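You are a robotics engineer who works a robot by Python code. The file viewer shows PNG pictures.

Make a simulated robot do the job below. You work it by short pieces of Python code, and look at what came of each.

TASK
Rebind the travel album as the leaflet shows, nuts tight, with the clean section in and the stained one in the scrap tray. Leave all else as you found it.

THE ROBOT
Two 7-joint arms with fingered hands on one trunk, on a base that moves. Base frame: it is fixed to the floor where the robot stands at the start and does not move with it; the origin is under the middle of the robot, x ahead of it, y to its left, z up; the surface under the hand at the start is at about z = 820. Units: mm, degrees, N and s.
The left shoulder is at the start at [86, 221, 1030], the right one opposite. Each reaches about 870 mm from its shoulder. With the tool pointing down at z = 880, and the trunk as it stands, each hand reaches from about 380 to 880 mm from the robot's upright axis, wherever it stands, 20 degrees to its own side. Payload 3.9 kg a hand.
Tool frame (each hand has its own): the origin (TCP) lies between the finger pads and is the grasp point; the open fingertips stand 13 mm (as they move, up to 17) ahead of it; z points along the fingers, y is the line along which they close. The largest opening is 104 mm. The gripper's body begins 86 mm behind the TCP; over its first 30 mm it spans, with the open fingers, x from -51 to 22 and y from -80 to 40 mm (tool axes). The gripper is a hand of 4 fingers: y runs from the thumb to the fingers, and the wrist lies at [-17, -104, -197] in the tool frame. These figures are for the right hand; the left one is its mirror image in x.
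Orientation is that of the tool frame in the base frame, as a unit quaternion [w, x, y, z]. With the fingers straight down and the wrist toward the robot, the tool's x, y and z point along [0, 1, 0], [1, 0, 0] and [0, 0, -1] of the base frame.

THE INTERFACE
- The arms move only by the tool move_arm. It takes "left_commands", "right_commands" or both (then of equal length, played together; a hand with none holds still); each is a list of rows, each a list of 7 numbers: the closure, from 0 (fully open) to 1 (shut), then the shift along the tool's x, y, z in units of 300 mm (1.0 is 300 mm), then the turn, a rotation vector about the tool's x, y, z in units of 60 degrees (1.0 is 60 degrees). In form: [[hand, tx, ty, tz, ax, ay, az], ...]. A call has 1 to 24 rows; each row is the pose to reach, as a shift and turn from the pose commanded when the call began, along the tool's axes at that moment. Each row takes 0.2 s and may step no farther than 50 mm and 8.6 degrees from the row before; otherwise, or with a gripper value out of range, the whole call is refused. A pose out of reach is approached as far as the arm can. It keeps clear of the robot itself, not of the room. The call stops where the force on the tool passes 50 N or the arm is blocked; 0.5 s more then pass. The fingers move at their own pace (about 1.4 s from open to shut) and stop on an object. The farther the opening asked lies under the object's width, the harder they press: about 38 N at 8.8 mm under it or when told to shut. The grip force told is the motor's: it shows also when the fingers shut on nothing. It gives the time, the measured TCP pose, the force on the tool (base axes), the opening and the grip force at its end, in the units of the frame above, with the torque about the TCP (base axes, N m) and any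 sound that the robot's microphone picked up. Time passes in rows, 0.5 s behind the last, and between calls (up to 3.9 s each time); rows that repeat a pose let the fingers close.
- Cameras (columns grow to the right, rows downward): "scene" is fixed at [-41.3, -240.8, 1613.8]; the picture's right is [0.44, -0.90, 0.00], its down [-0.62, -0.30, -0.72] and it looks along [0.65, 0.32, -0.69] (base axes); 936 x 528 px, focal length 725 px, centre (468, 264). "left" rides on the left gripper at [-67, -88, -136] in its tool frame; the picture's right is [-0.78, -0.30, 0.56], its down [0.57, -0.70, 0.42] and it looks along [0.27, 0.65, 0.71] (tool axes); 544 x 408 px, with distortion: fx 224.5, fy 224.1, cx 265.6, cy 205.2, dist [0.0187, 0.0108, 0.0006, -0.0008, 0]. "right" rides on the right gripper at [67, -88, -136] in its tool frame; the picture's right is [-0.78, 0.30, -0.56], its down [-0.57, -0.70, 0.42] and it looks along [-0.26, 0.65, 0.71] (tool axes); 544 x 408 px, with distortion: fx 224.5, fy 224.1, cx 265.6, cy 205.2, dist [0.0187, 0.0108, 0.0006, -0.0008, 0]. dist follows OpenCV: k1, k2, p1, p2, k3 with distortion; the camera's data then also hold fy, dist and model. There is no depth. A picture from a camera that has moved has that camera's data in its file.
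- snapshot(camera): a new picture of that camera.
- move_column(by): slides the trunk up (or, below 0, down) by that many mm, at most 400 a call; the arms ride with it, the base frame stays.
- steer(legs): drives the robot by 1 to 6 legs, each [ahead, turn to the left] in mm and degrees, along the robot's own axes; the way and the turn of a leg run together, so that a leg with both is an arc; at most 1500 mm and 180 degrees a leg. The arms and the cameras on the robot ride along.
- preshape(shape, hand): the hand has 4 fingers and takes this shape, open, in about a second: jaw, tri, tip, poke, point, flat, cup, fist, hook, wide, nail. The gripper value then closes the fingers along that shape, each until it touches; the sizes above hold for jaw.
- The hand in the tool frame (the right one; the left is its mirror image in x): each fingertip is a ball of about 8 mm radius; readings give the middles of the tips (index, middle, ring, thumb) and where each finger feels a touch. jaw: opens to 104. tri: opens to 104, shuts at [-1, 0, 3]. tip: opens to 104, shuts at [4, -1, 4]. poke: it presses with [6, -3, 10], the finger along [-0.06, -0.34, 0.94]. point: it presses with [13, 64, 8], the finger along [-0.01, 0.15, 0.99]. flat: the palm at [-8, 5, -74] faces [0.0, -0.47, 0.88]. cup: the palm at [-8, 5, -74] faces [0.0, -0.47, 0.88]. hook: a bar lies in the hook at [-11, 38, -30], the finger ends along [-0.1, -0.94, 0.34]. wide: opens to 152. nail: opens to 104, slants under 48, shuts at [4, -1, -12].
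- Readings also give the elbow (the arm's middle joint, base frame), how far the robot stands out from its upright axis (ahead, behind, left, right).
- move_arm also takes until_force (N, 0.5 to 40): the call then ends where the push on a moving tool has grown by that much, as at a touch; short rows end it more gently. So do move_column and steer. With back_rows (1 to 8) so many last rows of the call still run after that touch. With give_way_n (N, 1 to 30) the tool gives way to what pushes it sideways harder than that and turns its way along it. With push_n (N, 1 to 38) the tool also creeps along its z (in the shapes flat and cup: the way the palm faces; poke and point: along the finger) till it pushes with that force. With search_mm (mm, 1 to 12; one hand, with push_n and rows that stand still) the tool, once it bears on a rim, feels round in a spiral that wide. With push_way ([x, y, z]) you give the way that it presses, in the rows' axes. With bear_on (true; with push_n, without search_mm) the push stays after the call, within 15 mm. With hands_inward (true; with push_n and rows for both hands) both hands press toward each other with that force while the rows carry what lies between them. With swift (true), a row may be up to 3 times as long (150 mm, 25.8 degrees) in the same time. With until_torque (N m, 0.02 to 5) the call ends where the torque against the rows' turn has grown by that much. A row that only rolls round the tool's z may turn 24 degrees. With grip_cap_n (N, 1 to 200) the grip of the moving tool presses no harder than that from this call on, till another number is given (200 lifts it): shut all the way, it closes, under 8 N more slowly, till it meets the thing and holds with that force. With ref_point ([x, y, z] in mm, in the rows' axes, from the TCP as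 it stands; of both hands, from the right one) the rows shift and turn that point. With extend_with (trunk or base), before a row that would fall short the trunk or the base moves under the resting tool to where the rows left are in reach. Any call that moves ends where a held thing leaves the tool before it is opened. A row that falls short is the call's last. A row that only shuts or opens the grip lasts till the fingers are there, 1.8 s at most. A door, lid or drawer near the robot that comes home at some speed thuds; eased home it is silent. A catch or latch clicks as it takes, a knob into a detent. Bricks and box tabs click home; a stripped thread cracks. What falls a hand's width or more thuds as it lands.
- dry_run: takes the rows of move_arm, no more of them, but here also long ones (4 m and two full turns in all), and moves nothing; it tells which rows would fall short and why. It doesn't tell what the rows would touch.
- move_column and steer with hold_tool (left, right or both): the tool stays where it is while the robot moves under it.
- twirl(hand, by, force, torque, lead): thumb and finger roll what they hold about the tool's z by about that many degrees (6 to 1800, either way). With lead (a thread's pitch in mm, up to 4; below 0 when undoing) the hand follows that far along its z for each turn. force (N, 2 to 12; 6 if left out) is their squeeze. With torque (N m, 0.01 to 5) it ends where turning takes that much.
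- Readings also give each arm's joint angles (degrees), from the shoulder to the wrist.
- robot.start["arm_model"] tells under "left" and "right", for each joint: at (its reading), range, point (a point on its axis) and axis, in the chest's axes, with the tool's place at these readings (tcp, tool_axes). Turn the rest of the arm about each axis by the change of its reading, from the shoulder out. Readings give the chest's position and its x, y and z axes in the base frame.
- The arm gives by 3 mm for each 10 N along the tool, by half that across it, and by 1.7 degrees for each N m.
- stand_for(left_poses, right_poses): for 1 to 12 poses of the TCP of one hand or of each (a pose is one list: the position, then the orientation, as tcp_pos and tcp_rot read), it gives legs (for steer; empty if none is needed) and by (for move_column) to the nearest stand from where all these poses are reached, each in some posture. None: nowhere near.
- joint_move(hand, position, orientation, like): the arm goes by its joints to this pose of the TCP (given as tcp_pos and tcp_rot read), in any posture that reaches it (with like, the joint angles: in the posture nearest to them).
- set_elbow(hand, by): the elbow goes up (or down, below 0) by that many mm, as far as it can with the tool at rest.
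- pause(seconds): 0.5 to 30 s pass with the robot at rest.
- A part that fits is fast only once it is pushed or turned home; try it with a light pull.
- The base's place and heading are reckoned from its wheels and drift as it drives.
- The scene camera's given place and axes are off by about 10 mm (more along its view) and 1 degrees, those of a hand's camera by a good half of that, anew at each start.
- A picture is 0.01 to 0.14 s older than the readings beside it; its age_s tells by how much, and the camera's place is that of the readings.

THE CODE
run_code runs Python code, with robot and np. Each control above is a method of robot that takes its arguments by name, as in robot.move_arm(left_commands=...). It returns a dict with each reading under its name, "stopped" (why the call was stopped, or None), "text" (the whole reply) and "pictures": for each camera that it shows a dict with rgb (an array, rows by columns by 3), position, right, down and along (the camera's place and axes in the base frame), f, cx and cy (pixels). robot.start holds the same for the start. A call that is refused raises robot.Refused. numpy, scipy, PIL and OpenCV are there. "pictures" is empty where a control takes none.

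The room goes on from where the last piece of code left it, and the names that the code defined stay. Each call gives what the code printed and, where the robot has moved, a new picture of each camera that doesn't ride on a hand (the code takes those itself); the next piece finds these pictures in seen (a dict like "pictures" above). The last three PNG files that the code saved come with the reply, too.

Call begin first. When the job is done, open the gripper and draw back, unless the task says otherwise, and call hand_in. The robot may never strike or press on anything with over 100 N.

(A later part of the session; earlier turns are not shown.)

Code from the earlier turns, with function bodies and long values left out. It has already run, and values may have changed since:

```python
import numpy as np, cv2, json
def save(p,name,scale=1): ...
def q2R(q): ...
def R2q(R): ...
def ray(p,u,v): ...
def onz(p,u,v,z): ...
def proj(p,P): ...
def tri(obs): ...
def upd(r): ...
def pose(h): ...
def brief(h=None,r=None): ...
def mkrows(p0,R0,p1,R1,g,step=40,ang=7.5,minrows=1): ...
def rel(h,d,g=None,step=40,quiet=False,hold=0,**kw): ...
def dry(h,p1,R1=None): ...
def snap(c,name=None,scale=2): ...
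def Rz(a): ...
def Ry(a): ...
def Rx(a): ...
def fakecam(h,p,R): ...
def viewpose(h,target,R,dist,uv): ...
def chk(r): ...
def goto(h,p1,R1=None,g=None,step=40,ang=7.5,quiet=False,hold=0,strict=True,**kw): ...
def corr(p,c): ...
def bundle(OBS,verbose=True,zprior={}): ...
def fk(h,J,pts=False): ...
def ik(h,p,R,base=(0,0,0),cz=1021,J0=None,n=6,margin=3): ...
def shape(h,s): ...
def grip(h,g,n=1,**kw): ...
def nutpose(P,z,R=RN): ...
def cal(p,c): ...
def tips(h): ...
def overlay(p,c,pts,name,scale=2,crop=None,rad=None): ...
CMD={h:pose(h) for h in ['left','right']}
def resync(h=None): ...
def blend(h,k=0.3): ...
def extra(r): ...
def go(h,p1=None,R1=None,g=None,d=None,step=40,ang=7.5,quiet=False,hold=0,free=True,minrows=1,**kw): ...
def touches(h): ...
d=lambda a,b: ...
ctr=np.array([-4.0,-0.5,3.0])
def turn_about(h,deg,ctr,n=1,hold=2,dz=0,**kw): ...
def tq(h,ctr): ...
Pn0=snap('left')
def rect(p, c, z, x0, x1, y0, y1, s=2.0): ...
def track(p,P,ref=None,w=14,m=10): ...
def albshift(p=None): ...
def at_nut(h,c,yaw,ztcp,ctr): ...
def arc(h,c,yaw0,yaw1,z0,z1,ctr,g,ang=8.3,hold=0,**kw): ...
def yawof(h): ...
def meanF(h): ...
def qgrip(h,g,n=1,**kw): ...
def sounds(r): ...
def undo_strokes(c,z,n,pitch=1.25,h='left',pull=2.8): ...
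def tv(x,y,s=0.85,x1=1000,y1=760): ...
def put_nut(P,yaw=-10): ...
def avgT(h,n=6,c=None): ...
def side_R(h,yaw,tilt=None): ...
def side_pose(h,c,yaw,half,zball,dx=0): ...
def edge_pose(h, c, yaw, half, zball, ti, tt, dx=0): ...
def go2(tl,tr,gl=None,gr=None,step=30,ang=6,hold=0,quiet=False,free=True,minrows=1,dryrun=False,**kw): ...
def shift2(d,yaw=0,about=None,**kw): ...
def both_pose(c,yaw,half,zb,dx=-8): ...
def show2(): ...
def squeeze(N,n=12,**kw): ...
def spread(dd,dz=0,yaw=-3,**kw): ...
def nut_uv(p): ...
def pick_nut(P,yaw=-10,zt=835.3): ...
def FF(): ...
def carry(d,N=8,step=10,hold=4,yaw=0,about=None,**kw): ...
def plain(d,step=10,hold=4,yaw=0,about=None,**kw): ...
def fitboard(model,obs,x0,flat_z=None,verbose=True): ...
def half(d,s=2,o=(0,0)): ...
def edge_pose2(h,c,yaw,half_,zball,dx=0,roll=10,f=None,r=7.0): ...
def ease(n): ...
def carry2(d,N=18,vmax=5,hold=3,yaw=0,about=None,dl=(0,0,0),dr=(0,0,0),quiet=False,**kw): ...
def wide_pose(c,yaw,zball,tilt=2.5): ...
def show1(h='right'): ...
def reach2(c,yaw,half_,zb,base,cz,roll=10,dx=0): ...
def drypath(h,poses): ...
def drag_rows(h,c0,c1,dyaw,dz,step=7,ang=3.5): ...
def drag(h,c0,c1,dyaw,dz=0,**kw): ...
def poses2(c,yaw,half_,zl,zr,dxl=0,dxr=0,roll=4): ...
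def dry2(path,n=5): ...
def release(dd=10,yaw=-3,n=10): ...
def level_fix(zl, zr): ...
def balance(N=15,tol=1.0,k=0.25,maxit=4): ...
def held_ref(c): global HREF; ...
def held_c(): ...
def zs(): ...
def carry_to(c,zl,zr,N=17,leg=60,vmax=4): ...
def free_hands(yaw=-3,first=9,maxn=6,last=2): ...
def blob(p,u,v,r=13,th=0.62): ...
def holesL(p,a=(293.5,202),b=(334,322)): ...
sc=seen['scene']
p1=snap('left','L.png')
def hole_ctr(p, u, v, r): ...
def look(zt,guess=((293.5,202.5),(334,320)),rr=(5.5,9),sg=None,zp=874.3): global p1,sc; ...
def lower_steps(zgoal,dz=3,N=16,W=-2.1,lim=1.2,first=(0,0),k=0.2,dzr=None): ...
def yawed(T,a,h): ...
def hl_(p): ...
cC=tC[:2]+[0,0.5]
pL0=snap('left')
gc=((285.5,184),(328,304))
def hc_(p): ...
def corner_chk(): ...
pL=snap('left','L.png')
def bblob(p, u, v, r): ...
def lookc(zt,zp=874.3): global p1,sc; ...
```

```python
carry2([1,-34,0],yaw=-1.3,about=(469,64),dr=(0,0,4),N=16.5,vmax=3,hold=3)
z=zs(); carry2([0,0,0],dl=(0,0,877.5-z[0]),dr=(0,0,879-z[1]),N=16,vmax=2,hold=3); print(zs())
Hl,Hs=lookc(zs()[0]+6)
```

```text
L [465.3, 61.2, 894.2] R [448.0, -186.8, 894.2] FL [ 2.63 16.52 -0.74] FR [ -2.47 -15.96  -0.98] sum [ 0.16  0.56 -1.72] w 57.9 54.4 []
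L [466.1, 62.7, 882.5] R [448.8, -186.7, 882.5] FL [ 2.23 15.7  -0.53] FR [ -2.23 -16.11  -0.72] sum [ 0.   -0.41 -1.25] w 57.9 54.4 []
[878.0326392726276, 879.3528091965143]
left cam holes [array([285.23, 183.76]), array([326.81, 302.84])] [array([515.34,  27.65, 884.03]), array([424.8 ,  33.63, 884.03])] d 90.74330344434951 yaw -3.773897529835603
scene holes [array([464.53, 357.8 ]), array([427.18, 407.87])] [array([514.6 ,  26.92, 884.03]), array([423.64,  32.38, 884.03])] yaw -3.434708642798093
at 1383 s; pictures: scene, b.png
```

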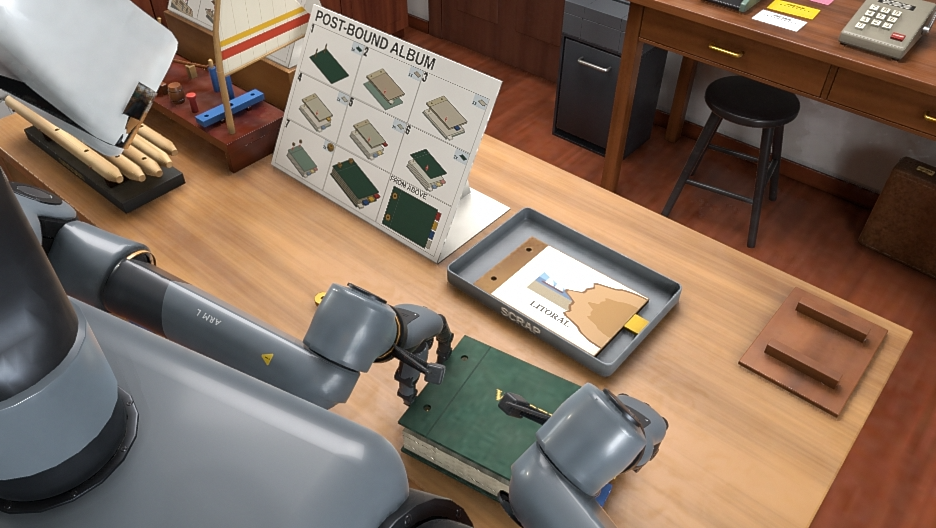

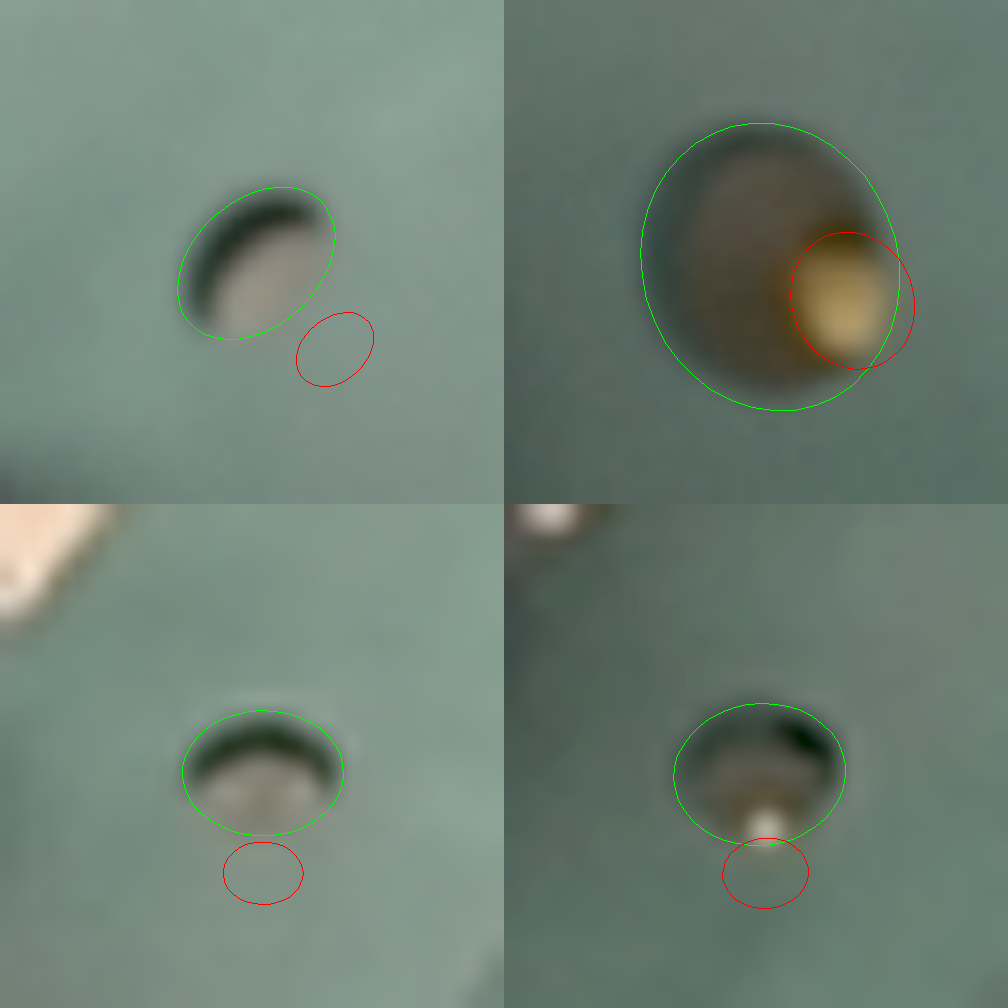

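```python
lower_steps(867.5,dzr=-1.5,W=-1.15,lim=1.3)
Hl,Hs=lookc(zs()[0]+6)
```

```text
[873.5 876.1] FL [ 2.58 16.16 -0.59] FR [ -2.09 -16.07  -0.65] sum [ 0.49  0.09 -1.24] []
[870.6 872.1] FL [ 2.21 16.23 -0.64] FR [ -2.39 -15.81  -0.64] sum [-0.18  0.42 -1.28] []
[867.8 868.7] FL [ 2.4  16.03 -0.41] FR [ -2.06 -16.01  -0.84] sum [ 0.34  0.02 -1.25] []
left cam holes [array([285.26, 183.93]), array([326.76, 302.56])] [array([515.35,  27.59, 873.83]), array([425.63,  33.52, 873.83])] d 89.91254409738406 yaw -3.7802273117392247
scene holes [array([464.78, 363.  ]), array([427.86, 412.59])] [array([514.47,  26.49, 873.83]), array([424.14,  32.12, 873.83])] yaw -3.562458527074746
at 1390 s; pictures: scene, b.png
```

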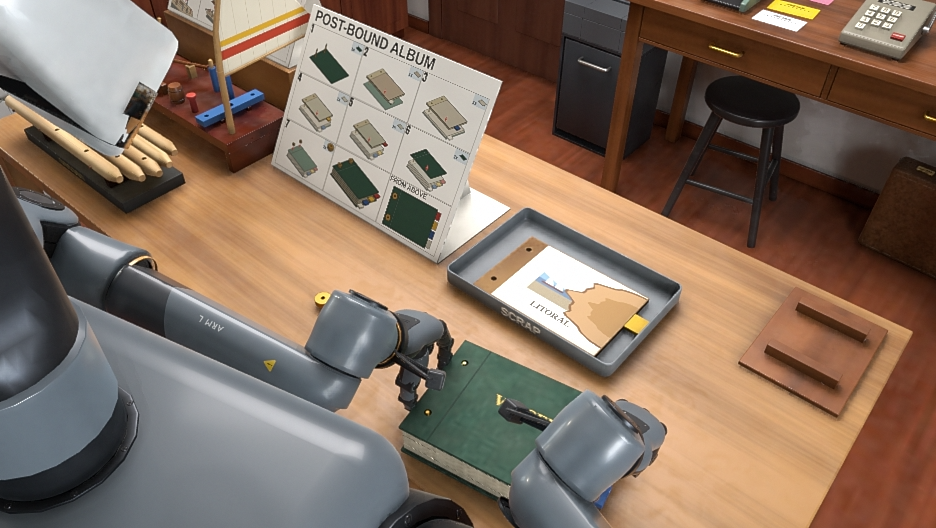

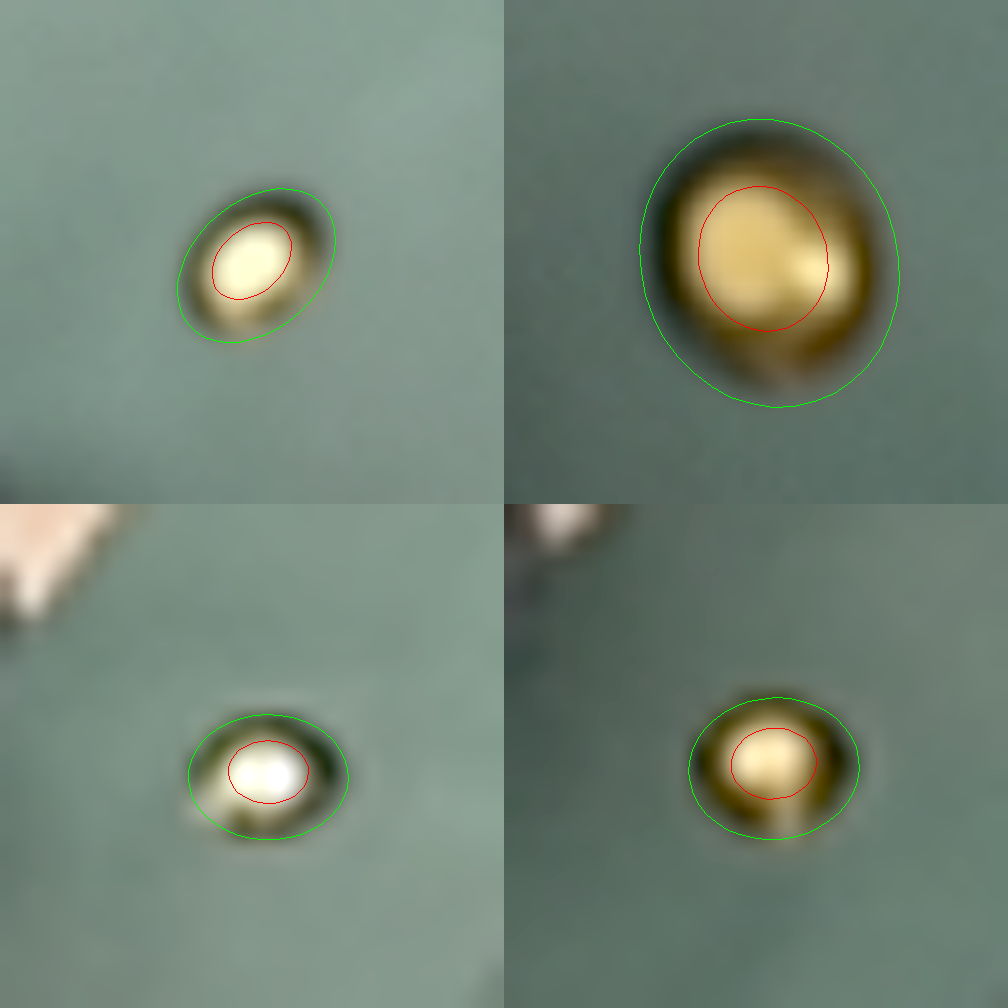

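```python
ok=lower_steps(858,dz=2,dzr=-2,W=-1.15,lim=1.5,first=(0.2,0.4))
show2()
pL=snap('left','L.png'); pR=snap('right','R.png')
```

```text
[866.2 868.4] FL [ 2.48 16.   -0.46] FR [ -2.24 -15.82  -0.67] sum [ 0.24  0.18 -1.13] []
[864.8 866.3] FL [ 2.37 15.59 -0.45] FR [ -1.92 -15.56  -0.89] sum [ 0.45  0.03 -1.34] []
[862.2 864.4] FL [ 2.07 15.72 -0.46] FR [ -2.31 -15.95  -0.48] sum [-0.24 -0.23 -0.94] []
[859.3 862.5] FL [ 1.96 15.85 -0.6 ] FR [ -2.65 -16.02  -0.04] sum [-0.69 -0.17 -0.64] []
[860.7 861.2] FL [ 2.05 15.66  0.26] FR [ -1.68 -15.64   1.67] sum [0.37 0.02 1.93] []
resistance
left idx [501.51  54.11 860.18] thumb [429.49  61.99 861.27] F [ 2.05 15.66  0.26] touch [array([502.62,  49.66, 864.49]), None, None, array([428.33,  53.59, 865.52])]
right idx [ 483.46 -185.38  860.82] thumb [ 413.15 -181.82  861.51] F [ -1.68 -15.64   1.67] touch [array([ 484.59, -180.77,  862.83]), None, None, array([ 412.03, -175.84,  864.32])]
at 1400 s; pictures: scene, L.png, R.png
```

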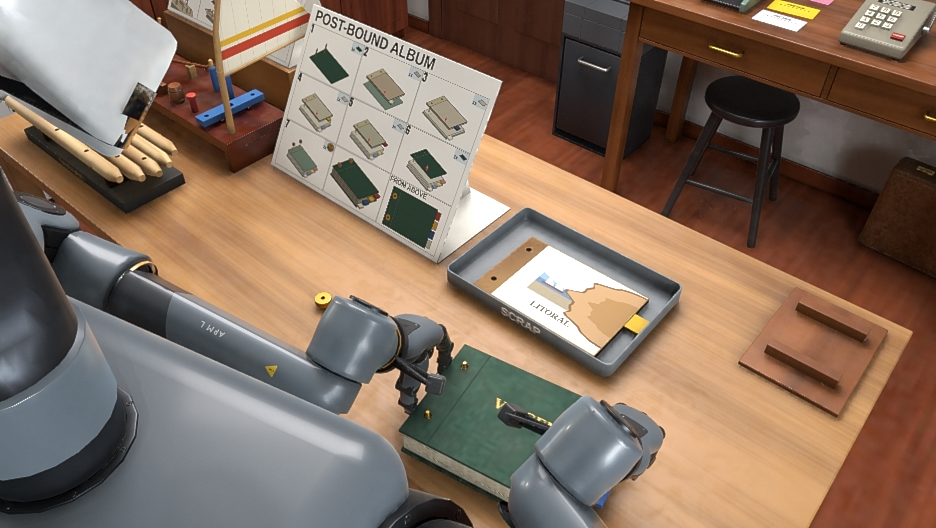

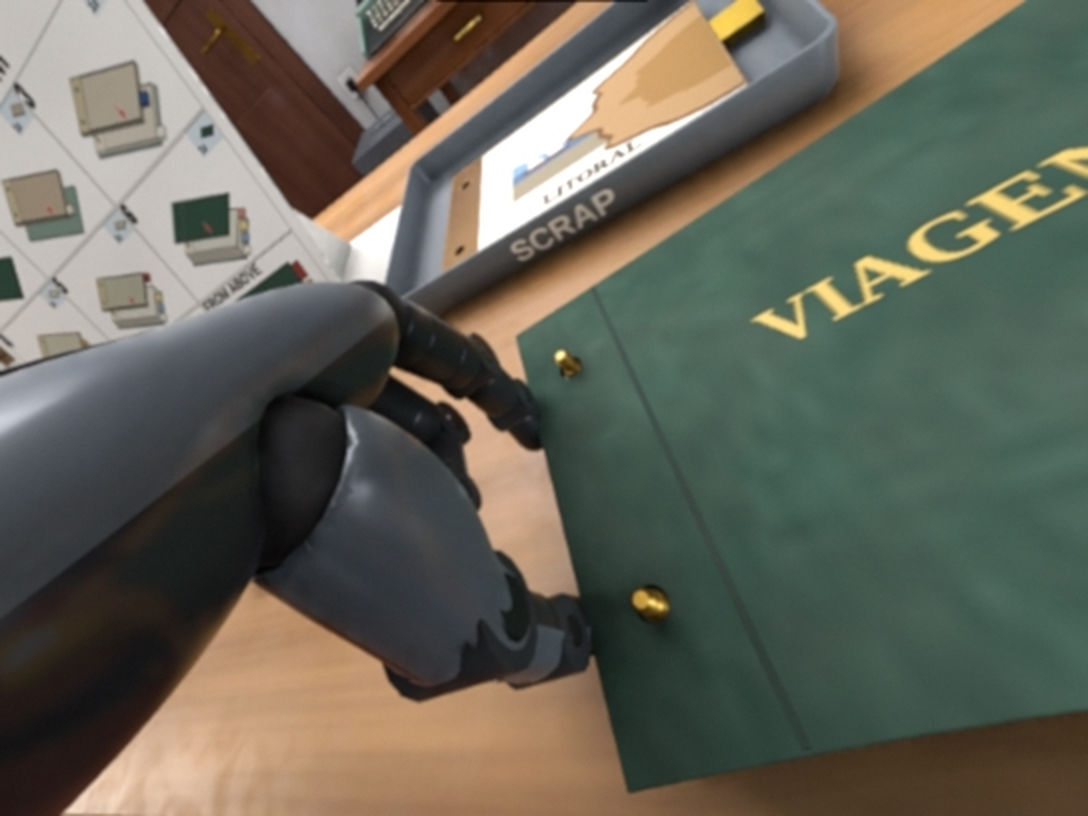

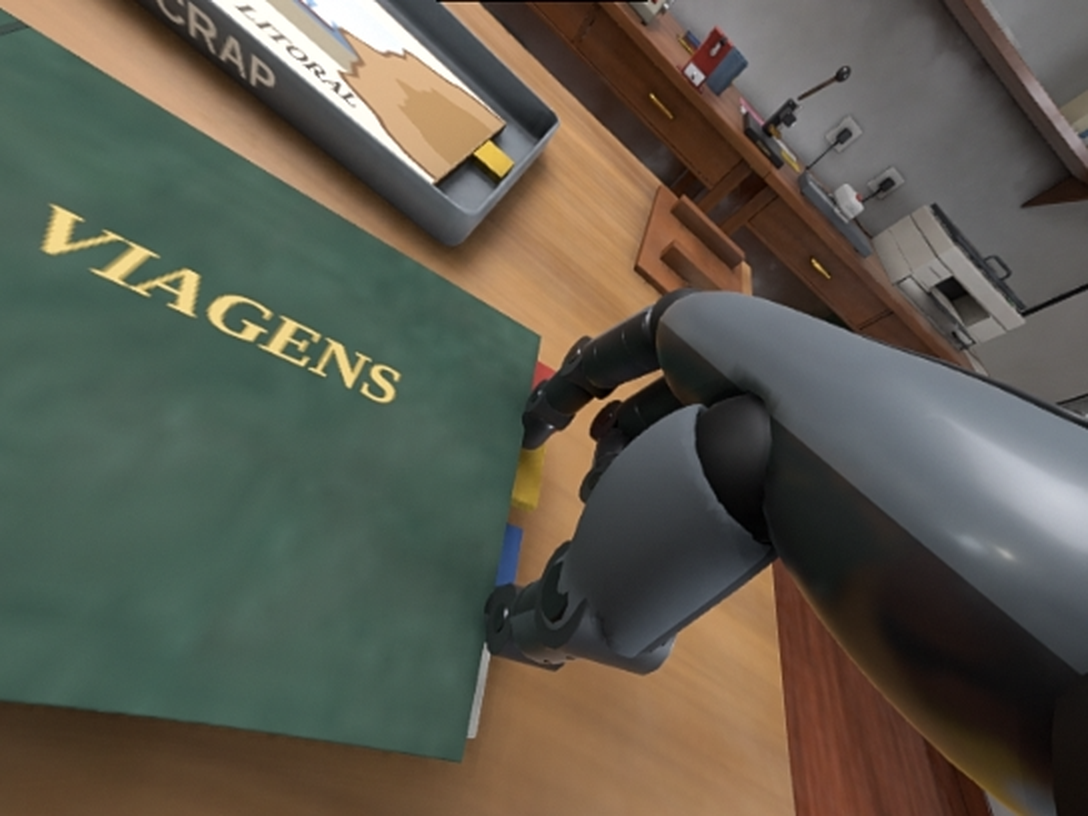

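```python
free_hands(-4,first=9)
spread(3,dz=20,yaw=-4,step=5,quiet=True); print(FF())
spread(20,dz=50,yaw=-4,step=15,quiet=True)
pL=snap('left','L.png'); pR=snap('right','R.png')
```

```text
rel (array([ 0.89,  2.33, -0.5 ]), array([-0.53, -2.57,  0.56])) [] None
rel (array([0.6, 0.5, 0.4]), array([-1.6, -1.5,  0.6])) [] stopped in row 3 (left hand): the held thing left the tool; the commanded pose is now the measured one
rel (array([0.15, 0.2 , 0.08]), array([-0.01, -0.4 , -0.22])) [] None
rel (array([ 0.22, -0.05, -0.2 ]), array([ 0.13, -0.13, -0.08])) [] None
left idx [501.19  61.04 859.51] thumb [430.77  68.6  860.12] F [ 0.22 -0.05 -0.2 ] touch []
right idx [ 483.22 -192.82  861.64] thumb [ 411.73 -185.19  862.5 ] F [ 0.13 -0.13 -0.08] touch []
(array([ 0. , -0.2, -0.5]), array([-0.2,  0. ,  0.5]))
at 1408 s; pictures: scene, L.png, R.png
```

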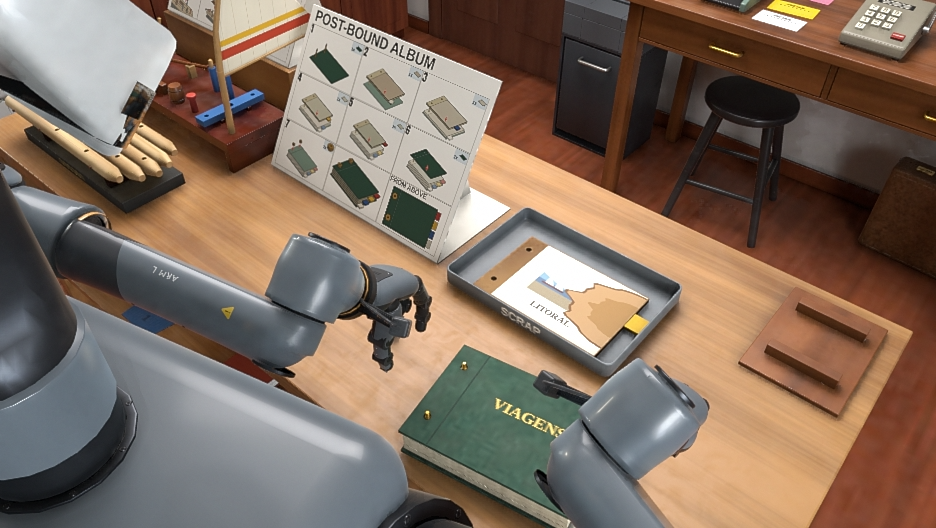

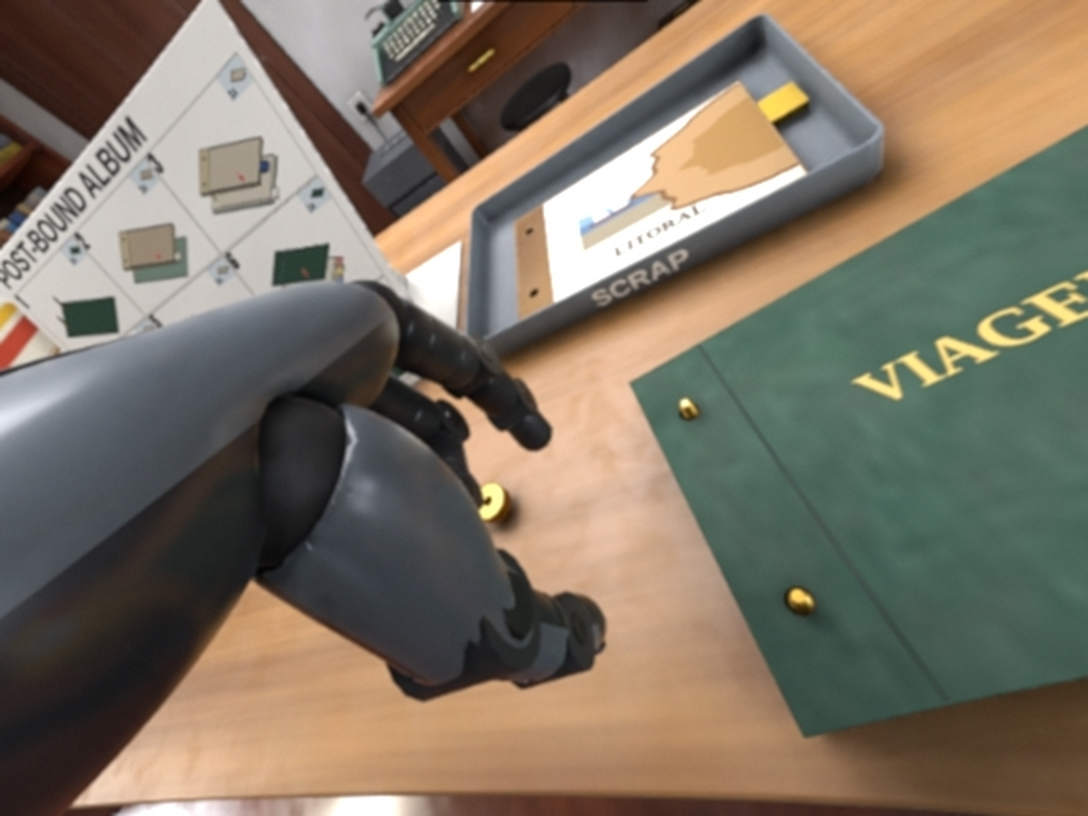

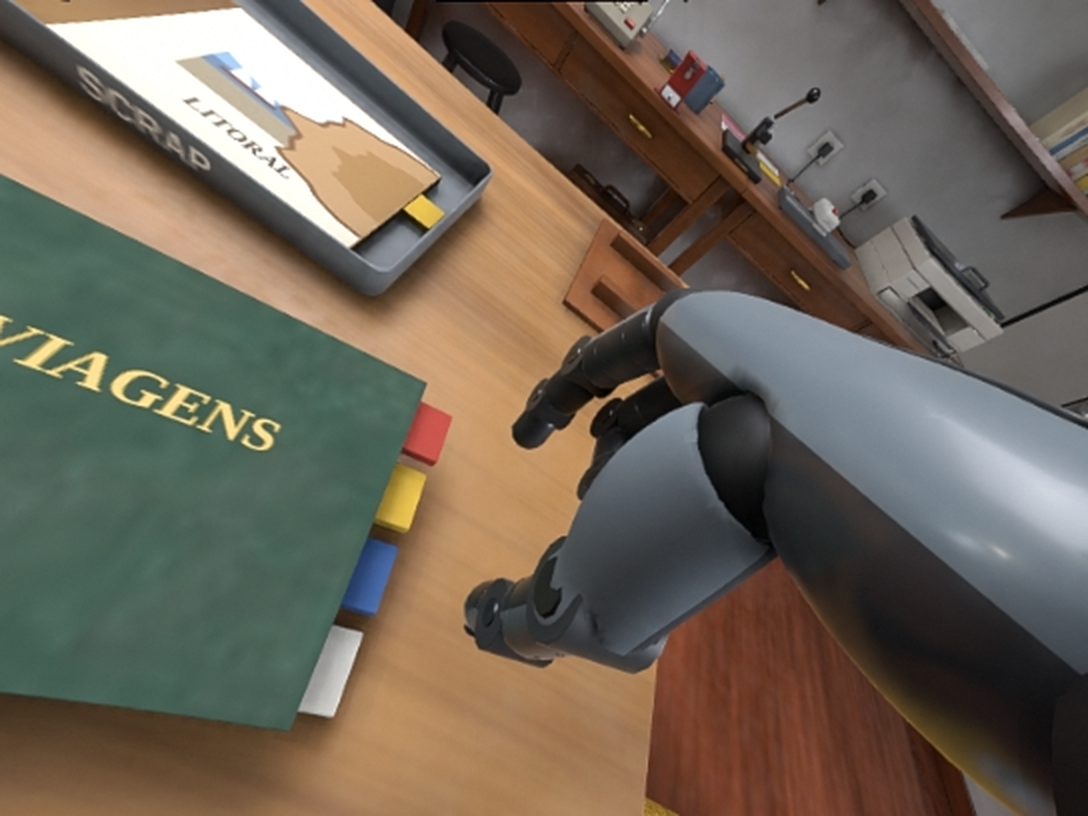

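```python
go2((CMD['left'][0]+[0,0,80],CMD['left'][1]),(CMD['right'][0]+[0,-30,80],CMD['right'][1]),step=30,quiet=True)
r=upd(robot.move_column(by=-75)); resync(); print([l for l in r['text'].split('\n') if 'chest pos' in l]); show2()
N1=np.array([556.3,168.4]); N2=np.array([563.8,288.3])
p,R=at_nut('left',N1,-30,925,ctr)
go('left',p,R,quiet=True,g=0.55,hold=2,grip_cap_n=9)
pL=snap('left','L.png'); brief('left')
overlay(pL,'left',[[*N1,834.5],[*N2,834.5]],'a.png',scale=3,rad=[12,12])
```

```text
['chest position: [-0.5, 0.4, 1181.6]']
left idx [503.4   83.24 936.65] thumb [432.98  90.8  937.17] F [ 0.7  0.3 -0.3] touch []
right idx [ 482.72 -245.21  936.56] thumb [ 411.23 -237.59  937.42] F [ 0.2 -0.5  0.5] touch []
left pos [557.0, 170.9, 923.4] rot [0.0, 0.865, 0.502, -0.002] F [-0.4, 0.4, -0.2] T [0.0, -0.02, 0.0] w 46.2 gf 0.0 J [54.6, 79.1, -67.6, 124.2, 57.2, -45.2, 40.0]
at 1413 s; pictures: scene, L.png, a.png
```

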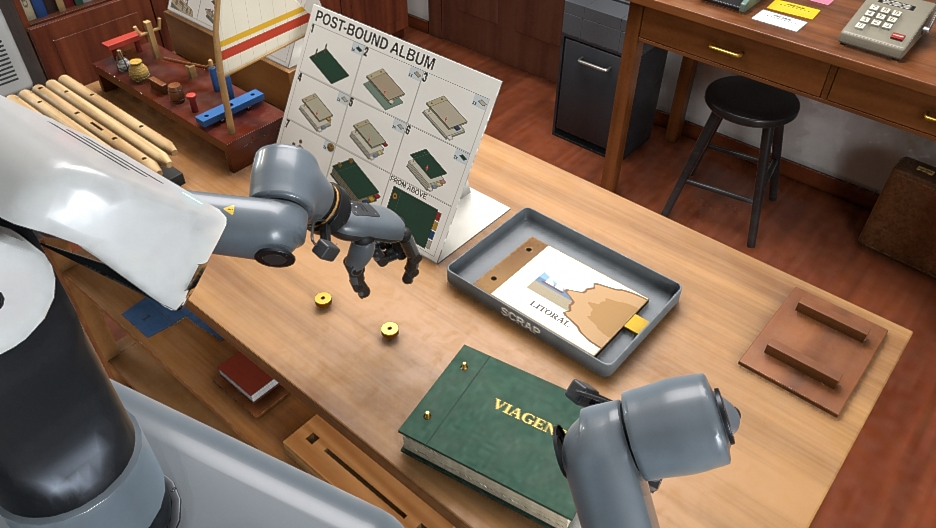

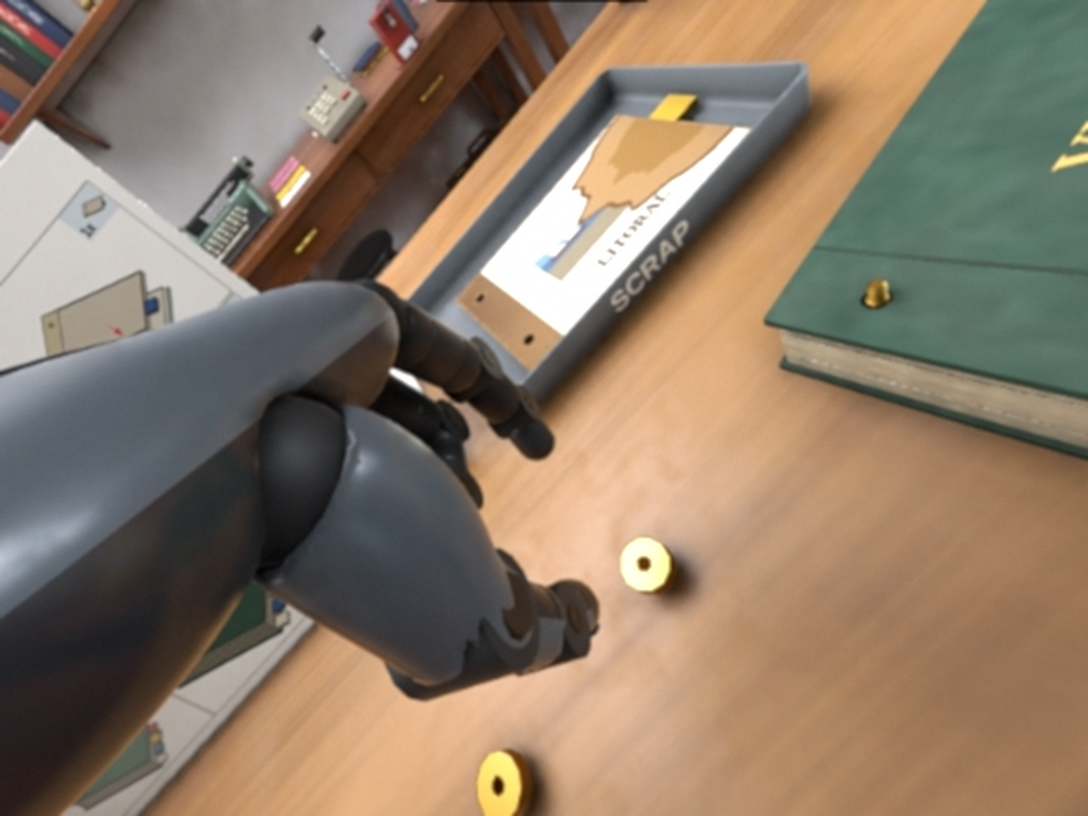

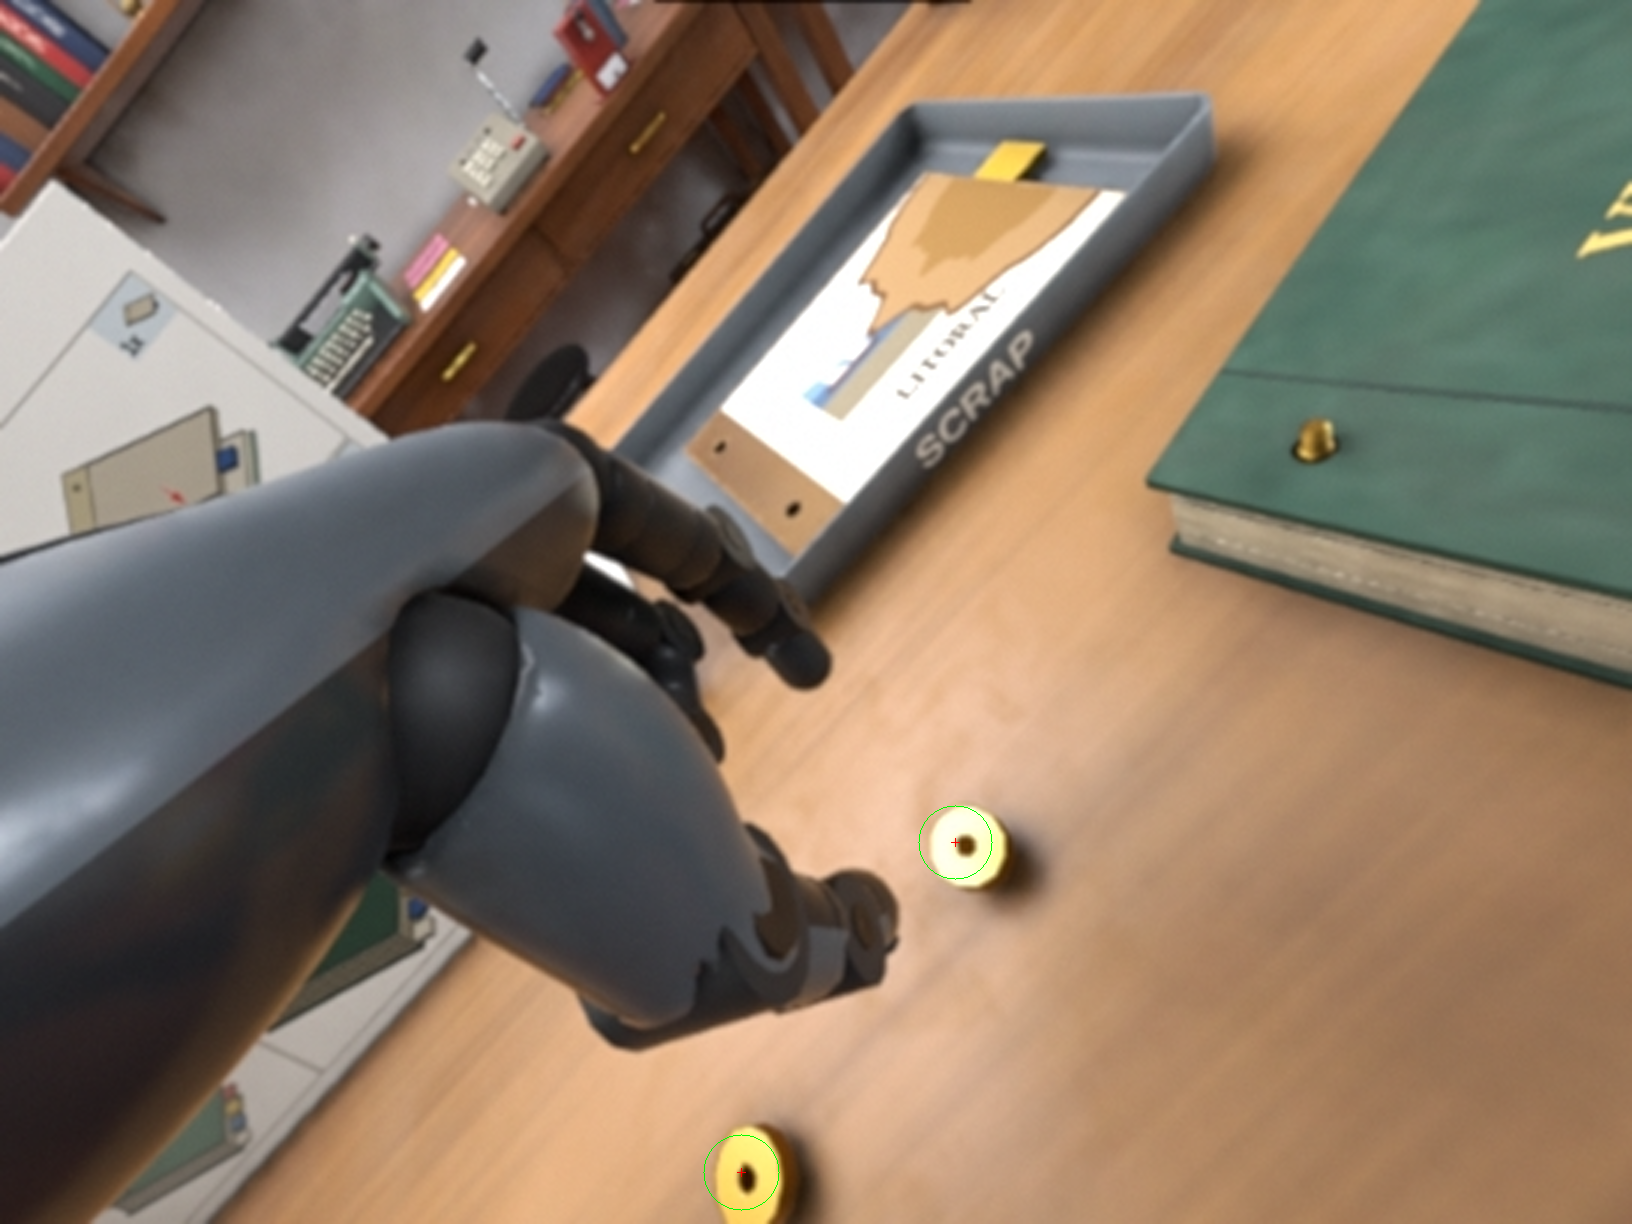

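```python
ql=cal(pL,'left'); sc=seen['scene']; q=cal(sc,'scene')
a=onz(ql,966/3,845/3,834.5); b=onz(ql,746/3,1178/3,834.5); print(a,b)
print(onz(q,*blob(sc,390,329,4),834.5),onz(q,*blob(sc,323,299,4),834.5))
N1=a[:2]; N2=b[:2]
p,R=at_nut('left',N1,-30,860,ctr); go('left',p,R,quiet=True,step=25,hold=2)
p,R=at_nut('left',N1,-30,835.3,ctr); go('left',p,R,quiet=True,step=5,hold=3,until_force=2)
show1('left')
pL=snap('left'); 
im=np.hstack([cv2.resize(x['rgb'][200:330,220:330],None,fx=6,fy=6,interpolation=cv2.INTER_CUBIC) for x in (pL,Pn0)]); save(im,'a.png')
pp,RR=pose('left'); print('pinch centre',pp+RR@ctr)
```

```text
[553.03 167.08 834.5 ] [561.53 287.95 834.5 ]
[552.06 166.53 834.5 ] [559.83 288.09 834.5 ]
[[576.11 148.64 829.89]
 [557.96 183.07 880.68]
 [563.59 201.98 888.45]
 [527.15 187.1  831.03]] F [0.26 0.03 0.28] T [0.05, 0.05, -0.01] w 46.2 0.1
touch []
pinch centre [552.38 168.77 831.51]
at 1416 s; pictures: scene, a.png
```

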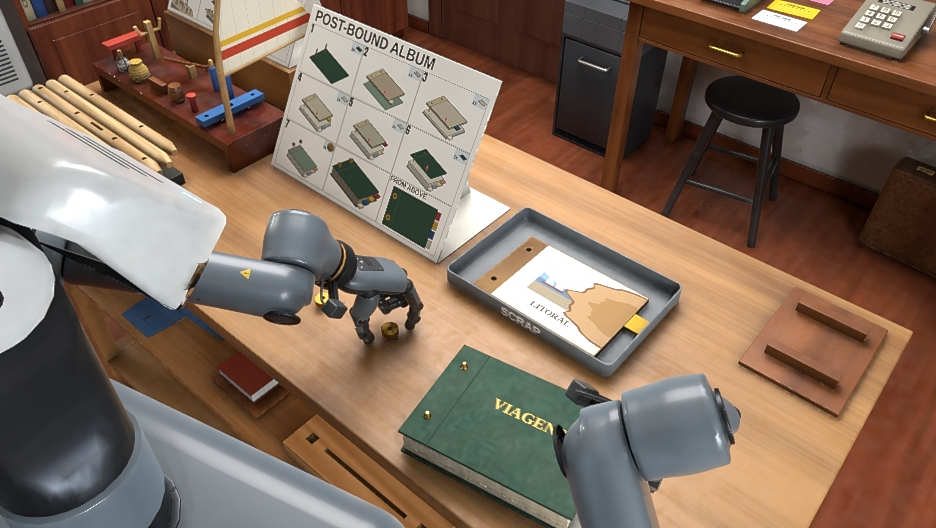

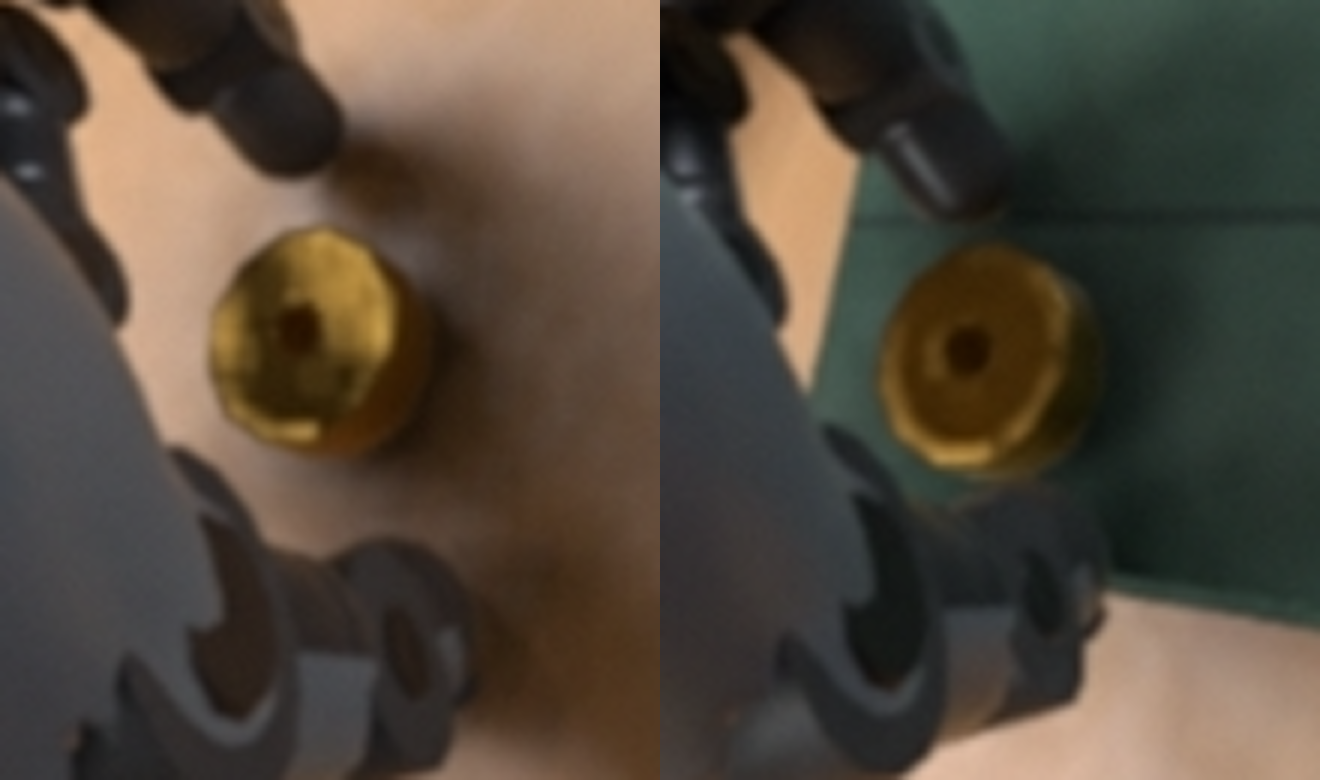

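```python
def intool(p,u,v,zworld):
    P=onz(cal(p,'left'),u,v,zworld); t,R=p['tcp']; return R.T@(P-t)
ref=intool(Pn0,271.2,258.3,878.8); now=intool(pL,269.8,255,834.5); print(ref,now)
d=pose('left')[1]@(now-ref); d[2]=0.6
go('left',d=d,quiet=True,free=False,hold=3)
pL=snap('left'); h=blob(pL,271,258,6,0.7); print(h,intool(pL,*h,834.5))
qgrip('left',1.0,1,grip_cap_n=9); r=qgrip('left',1.0,3)
print('w',r['left_grip_width'],meanF('left'),r['left_fingertips'][0],r['left_fingertips'][3],touches('left'))
pA=snap('left')
go('left',d=[0,0,25],quiet=True,step=6); pB=snap('left'); show1('left')
im=np.hstack([cv2.resize(x['rgb'][200:330,220:330],None,fx=5,fy=5,interpolation=cv2.INTER_CUBIC) for x in (pL,pA,pB)]); save(im,'a.png')
```

```text
[-2.71 -0.55  0.79] [-5.32  2.13  0.01]
[270.31 259.66] [-0.07 -0.22  0.8 ]
w 0.0 [-0.02 -0.22 -0.16] [-7.2, 3.9, 4.3] [-0.2, -10.2, 2.6] []
[[553.83 160.76 857.9 ]
 [558.12 178.35 912.7 ]
 [565.76 196.56 921.1 ]
 [549.92 173.48 857.4 ]] F [-0.4 -0.2  0. ] T [-0.01, -0.01, 0.0] w 0.0 9.6
touch []
at 1421 s; pictures: scene, a.png
```

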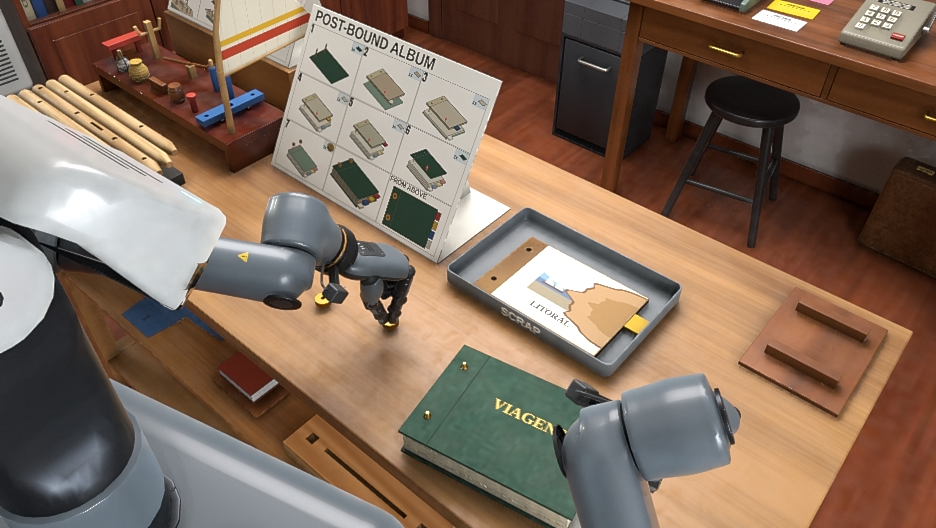

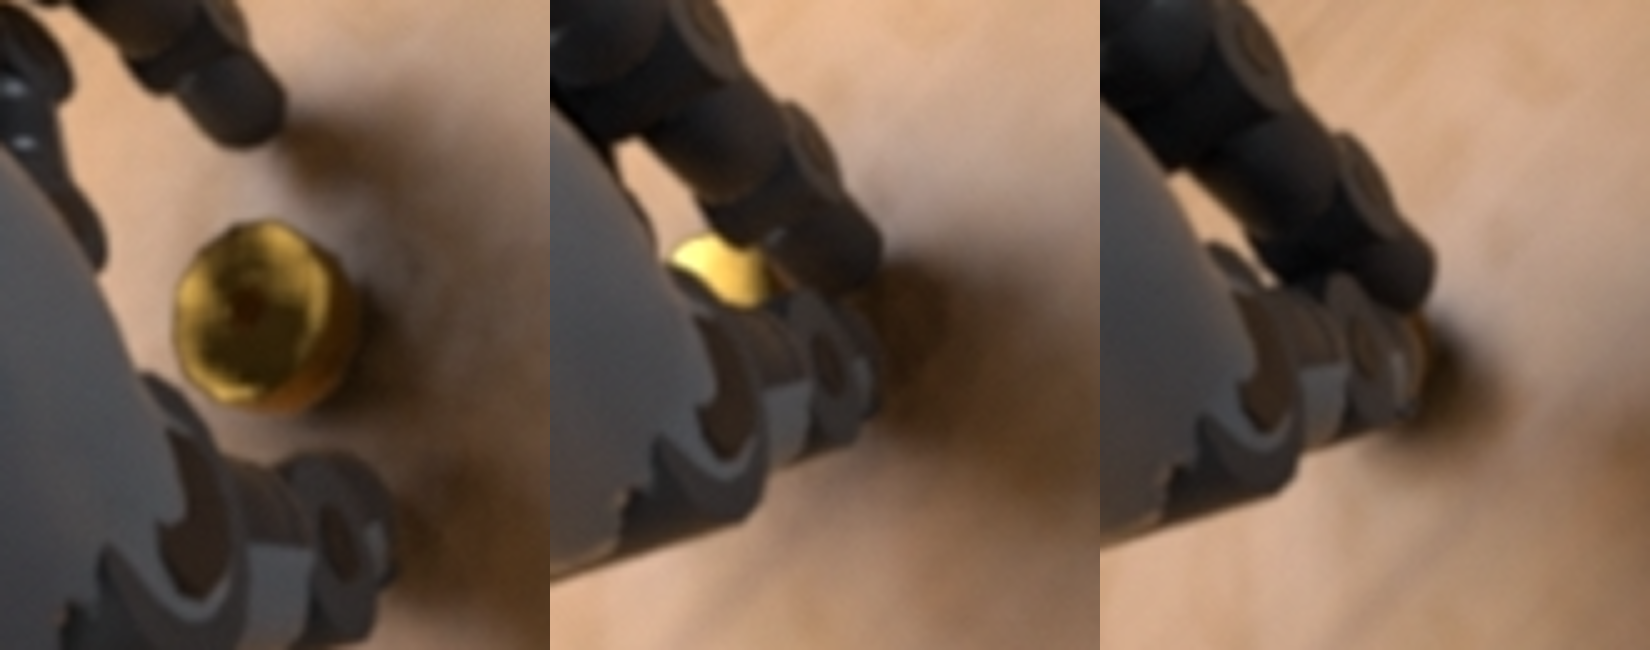

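```python
qgrip('left',0.55,4)
go('left',d=[0,0,10],quiet=True,hold=2)
pL=snap('left','L.png')
```

```text
at 1425 s; pictures: scene, L.png
```

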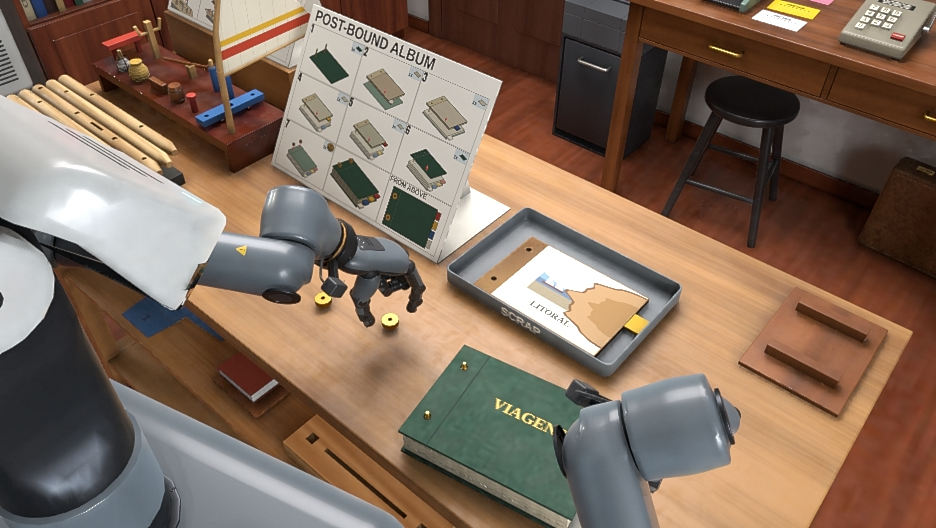

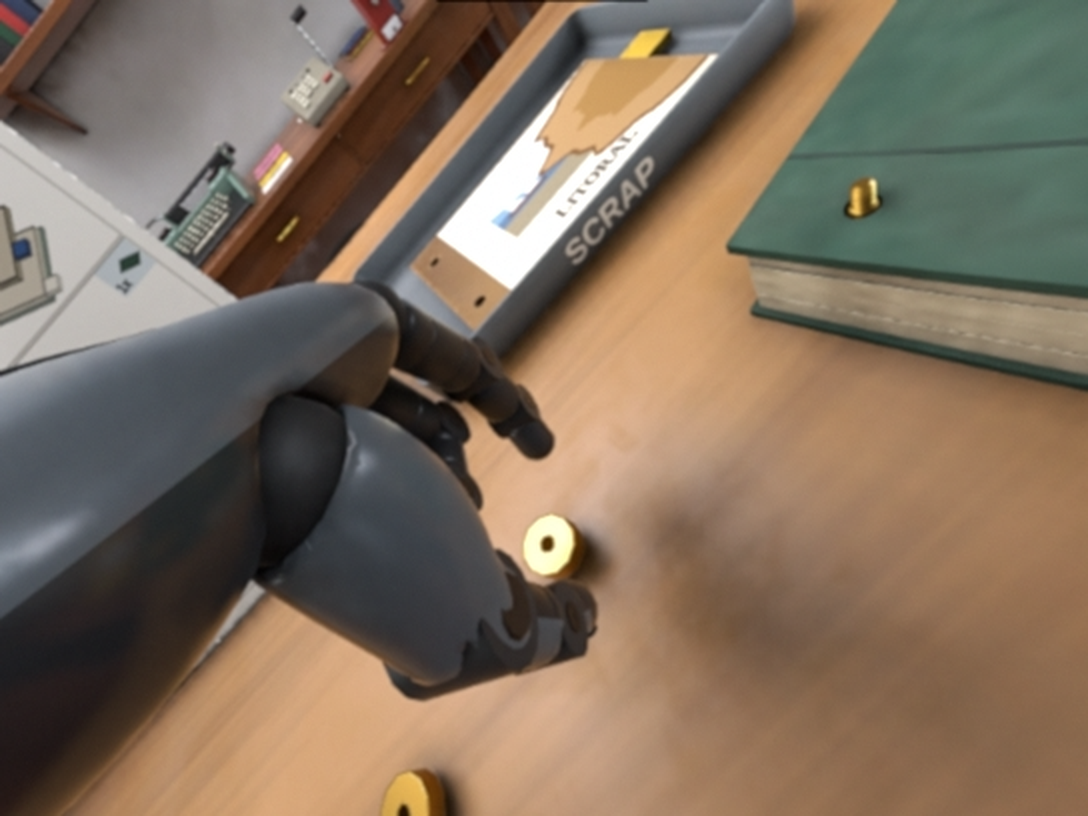

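```python
a=onz(cal(pL,'left'),547/2,544/2,834.5); print(a); N1=a[:2]
ct=np.array([-4.4,-0.5,0.8])
def nutview(ztop,name='a.png',p=None,target=None):
    p=p or snap('left'); q=cal(p,'left'); t,R=p['tcp']
    tg=ct if target is None else target
    c=t+R@tg; c[2]=ztop
    u0,v0,s=225,210,9
    im=np.clip(cv2.resize(p['rgb'][v0:v0+105,u0:u0+105],None,fx=s,fy=s,interpolation=cv2.INTER_CUBIC)/255.,0,1)**0.65*255; im=im.astype(np.uint8).copy()
    an=np.linspace(0,2*np.pi,50)
    for rad in (12,2.7):
        uv=proj(q,np.stack([c[0]+rad*np.cos(an),c[1]+rad*np.sin(an),np.full(50,ztop)],1)); cv2.polylines(im,[((uv-[u0,v0])*s).astype(np.int32)],True,(0,255,0),1)
    for ax,col in ((0,(255,0,0)),(1,(0,0,255))):
        uv=proj(q,np.array([c,c+R[:,ax]*5])); cv2.polylines(im,[((uv-[u0,v0])*s).astype(np.int32)],False,col,1)
    save(im,name); return p
p,R=at_nut('left',N1,-30,855,ct); go('left',p,R,quiet=True,step=15,hold=2)
p,R=at_nut('left',N1,-30,835.5,ct); go('left',p,R,quiet=True,step=5,hold=3,until_force=2,free=False)
pL=nutview(834.5); pp,RR=pose('left'); print(pp,pp+RR@ct,CMD['left'][0])
```

```text
[571.64 177.15 834.5 ]
[574.2 180.  836.6] [571.58 176.43 835.8 ] [574.27 180.71 835.5 ]
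at 1428 s; pictures: scene, a.png
```

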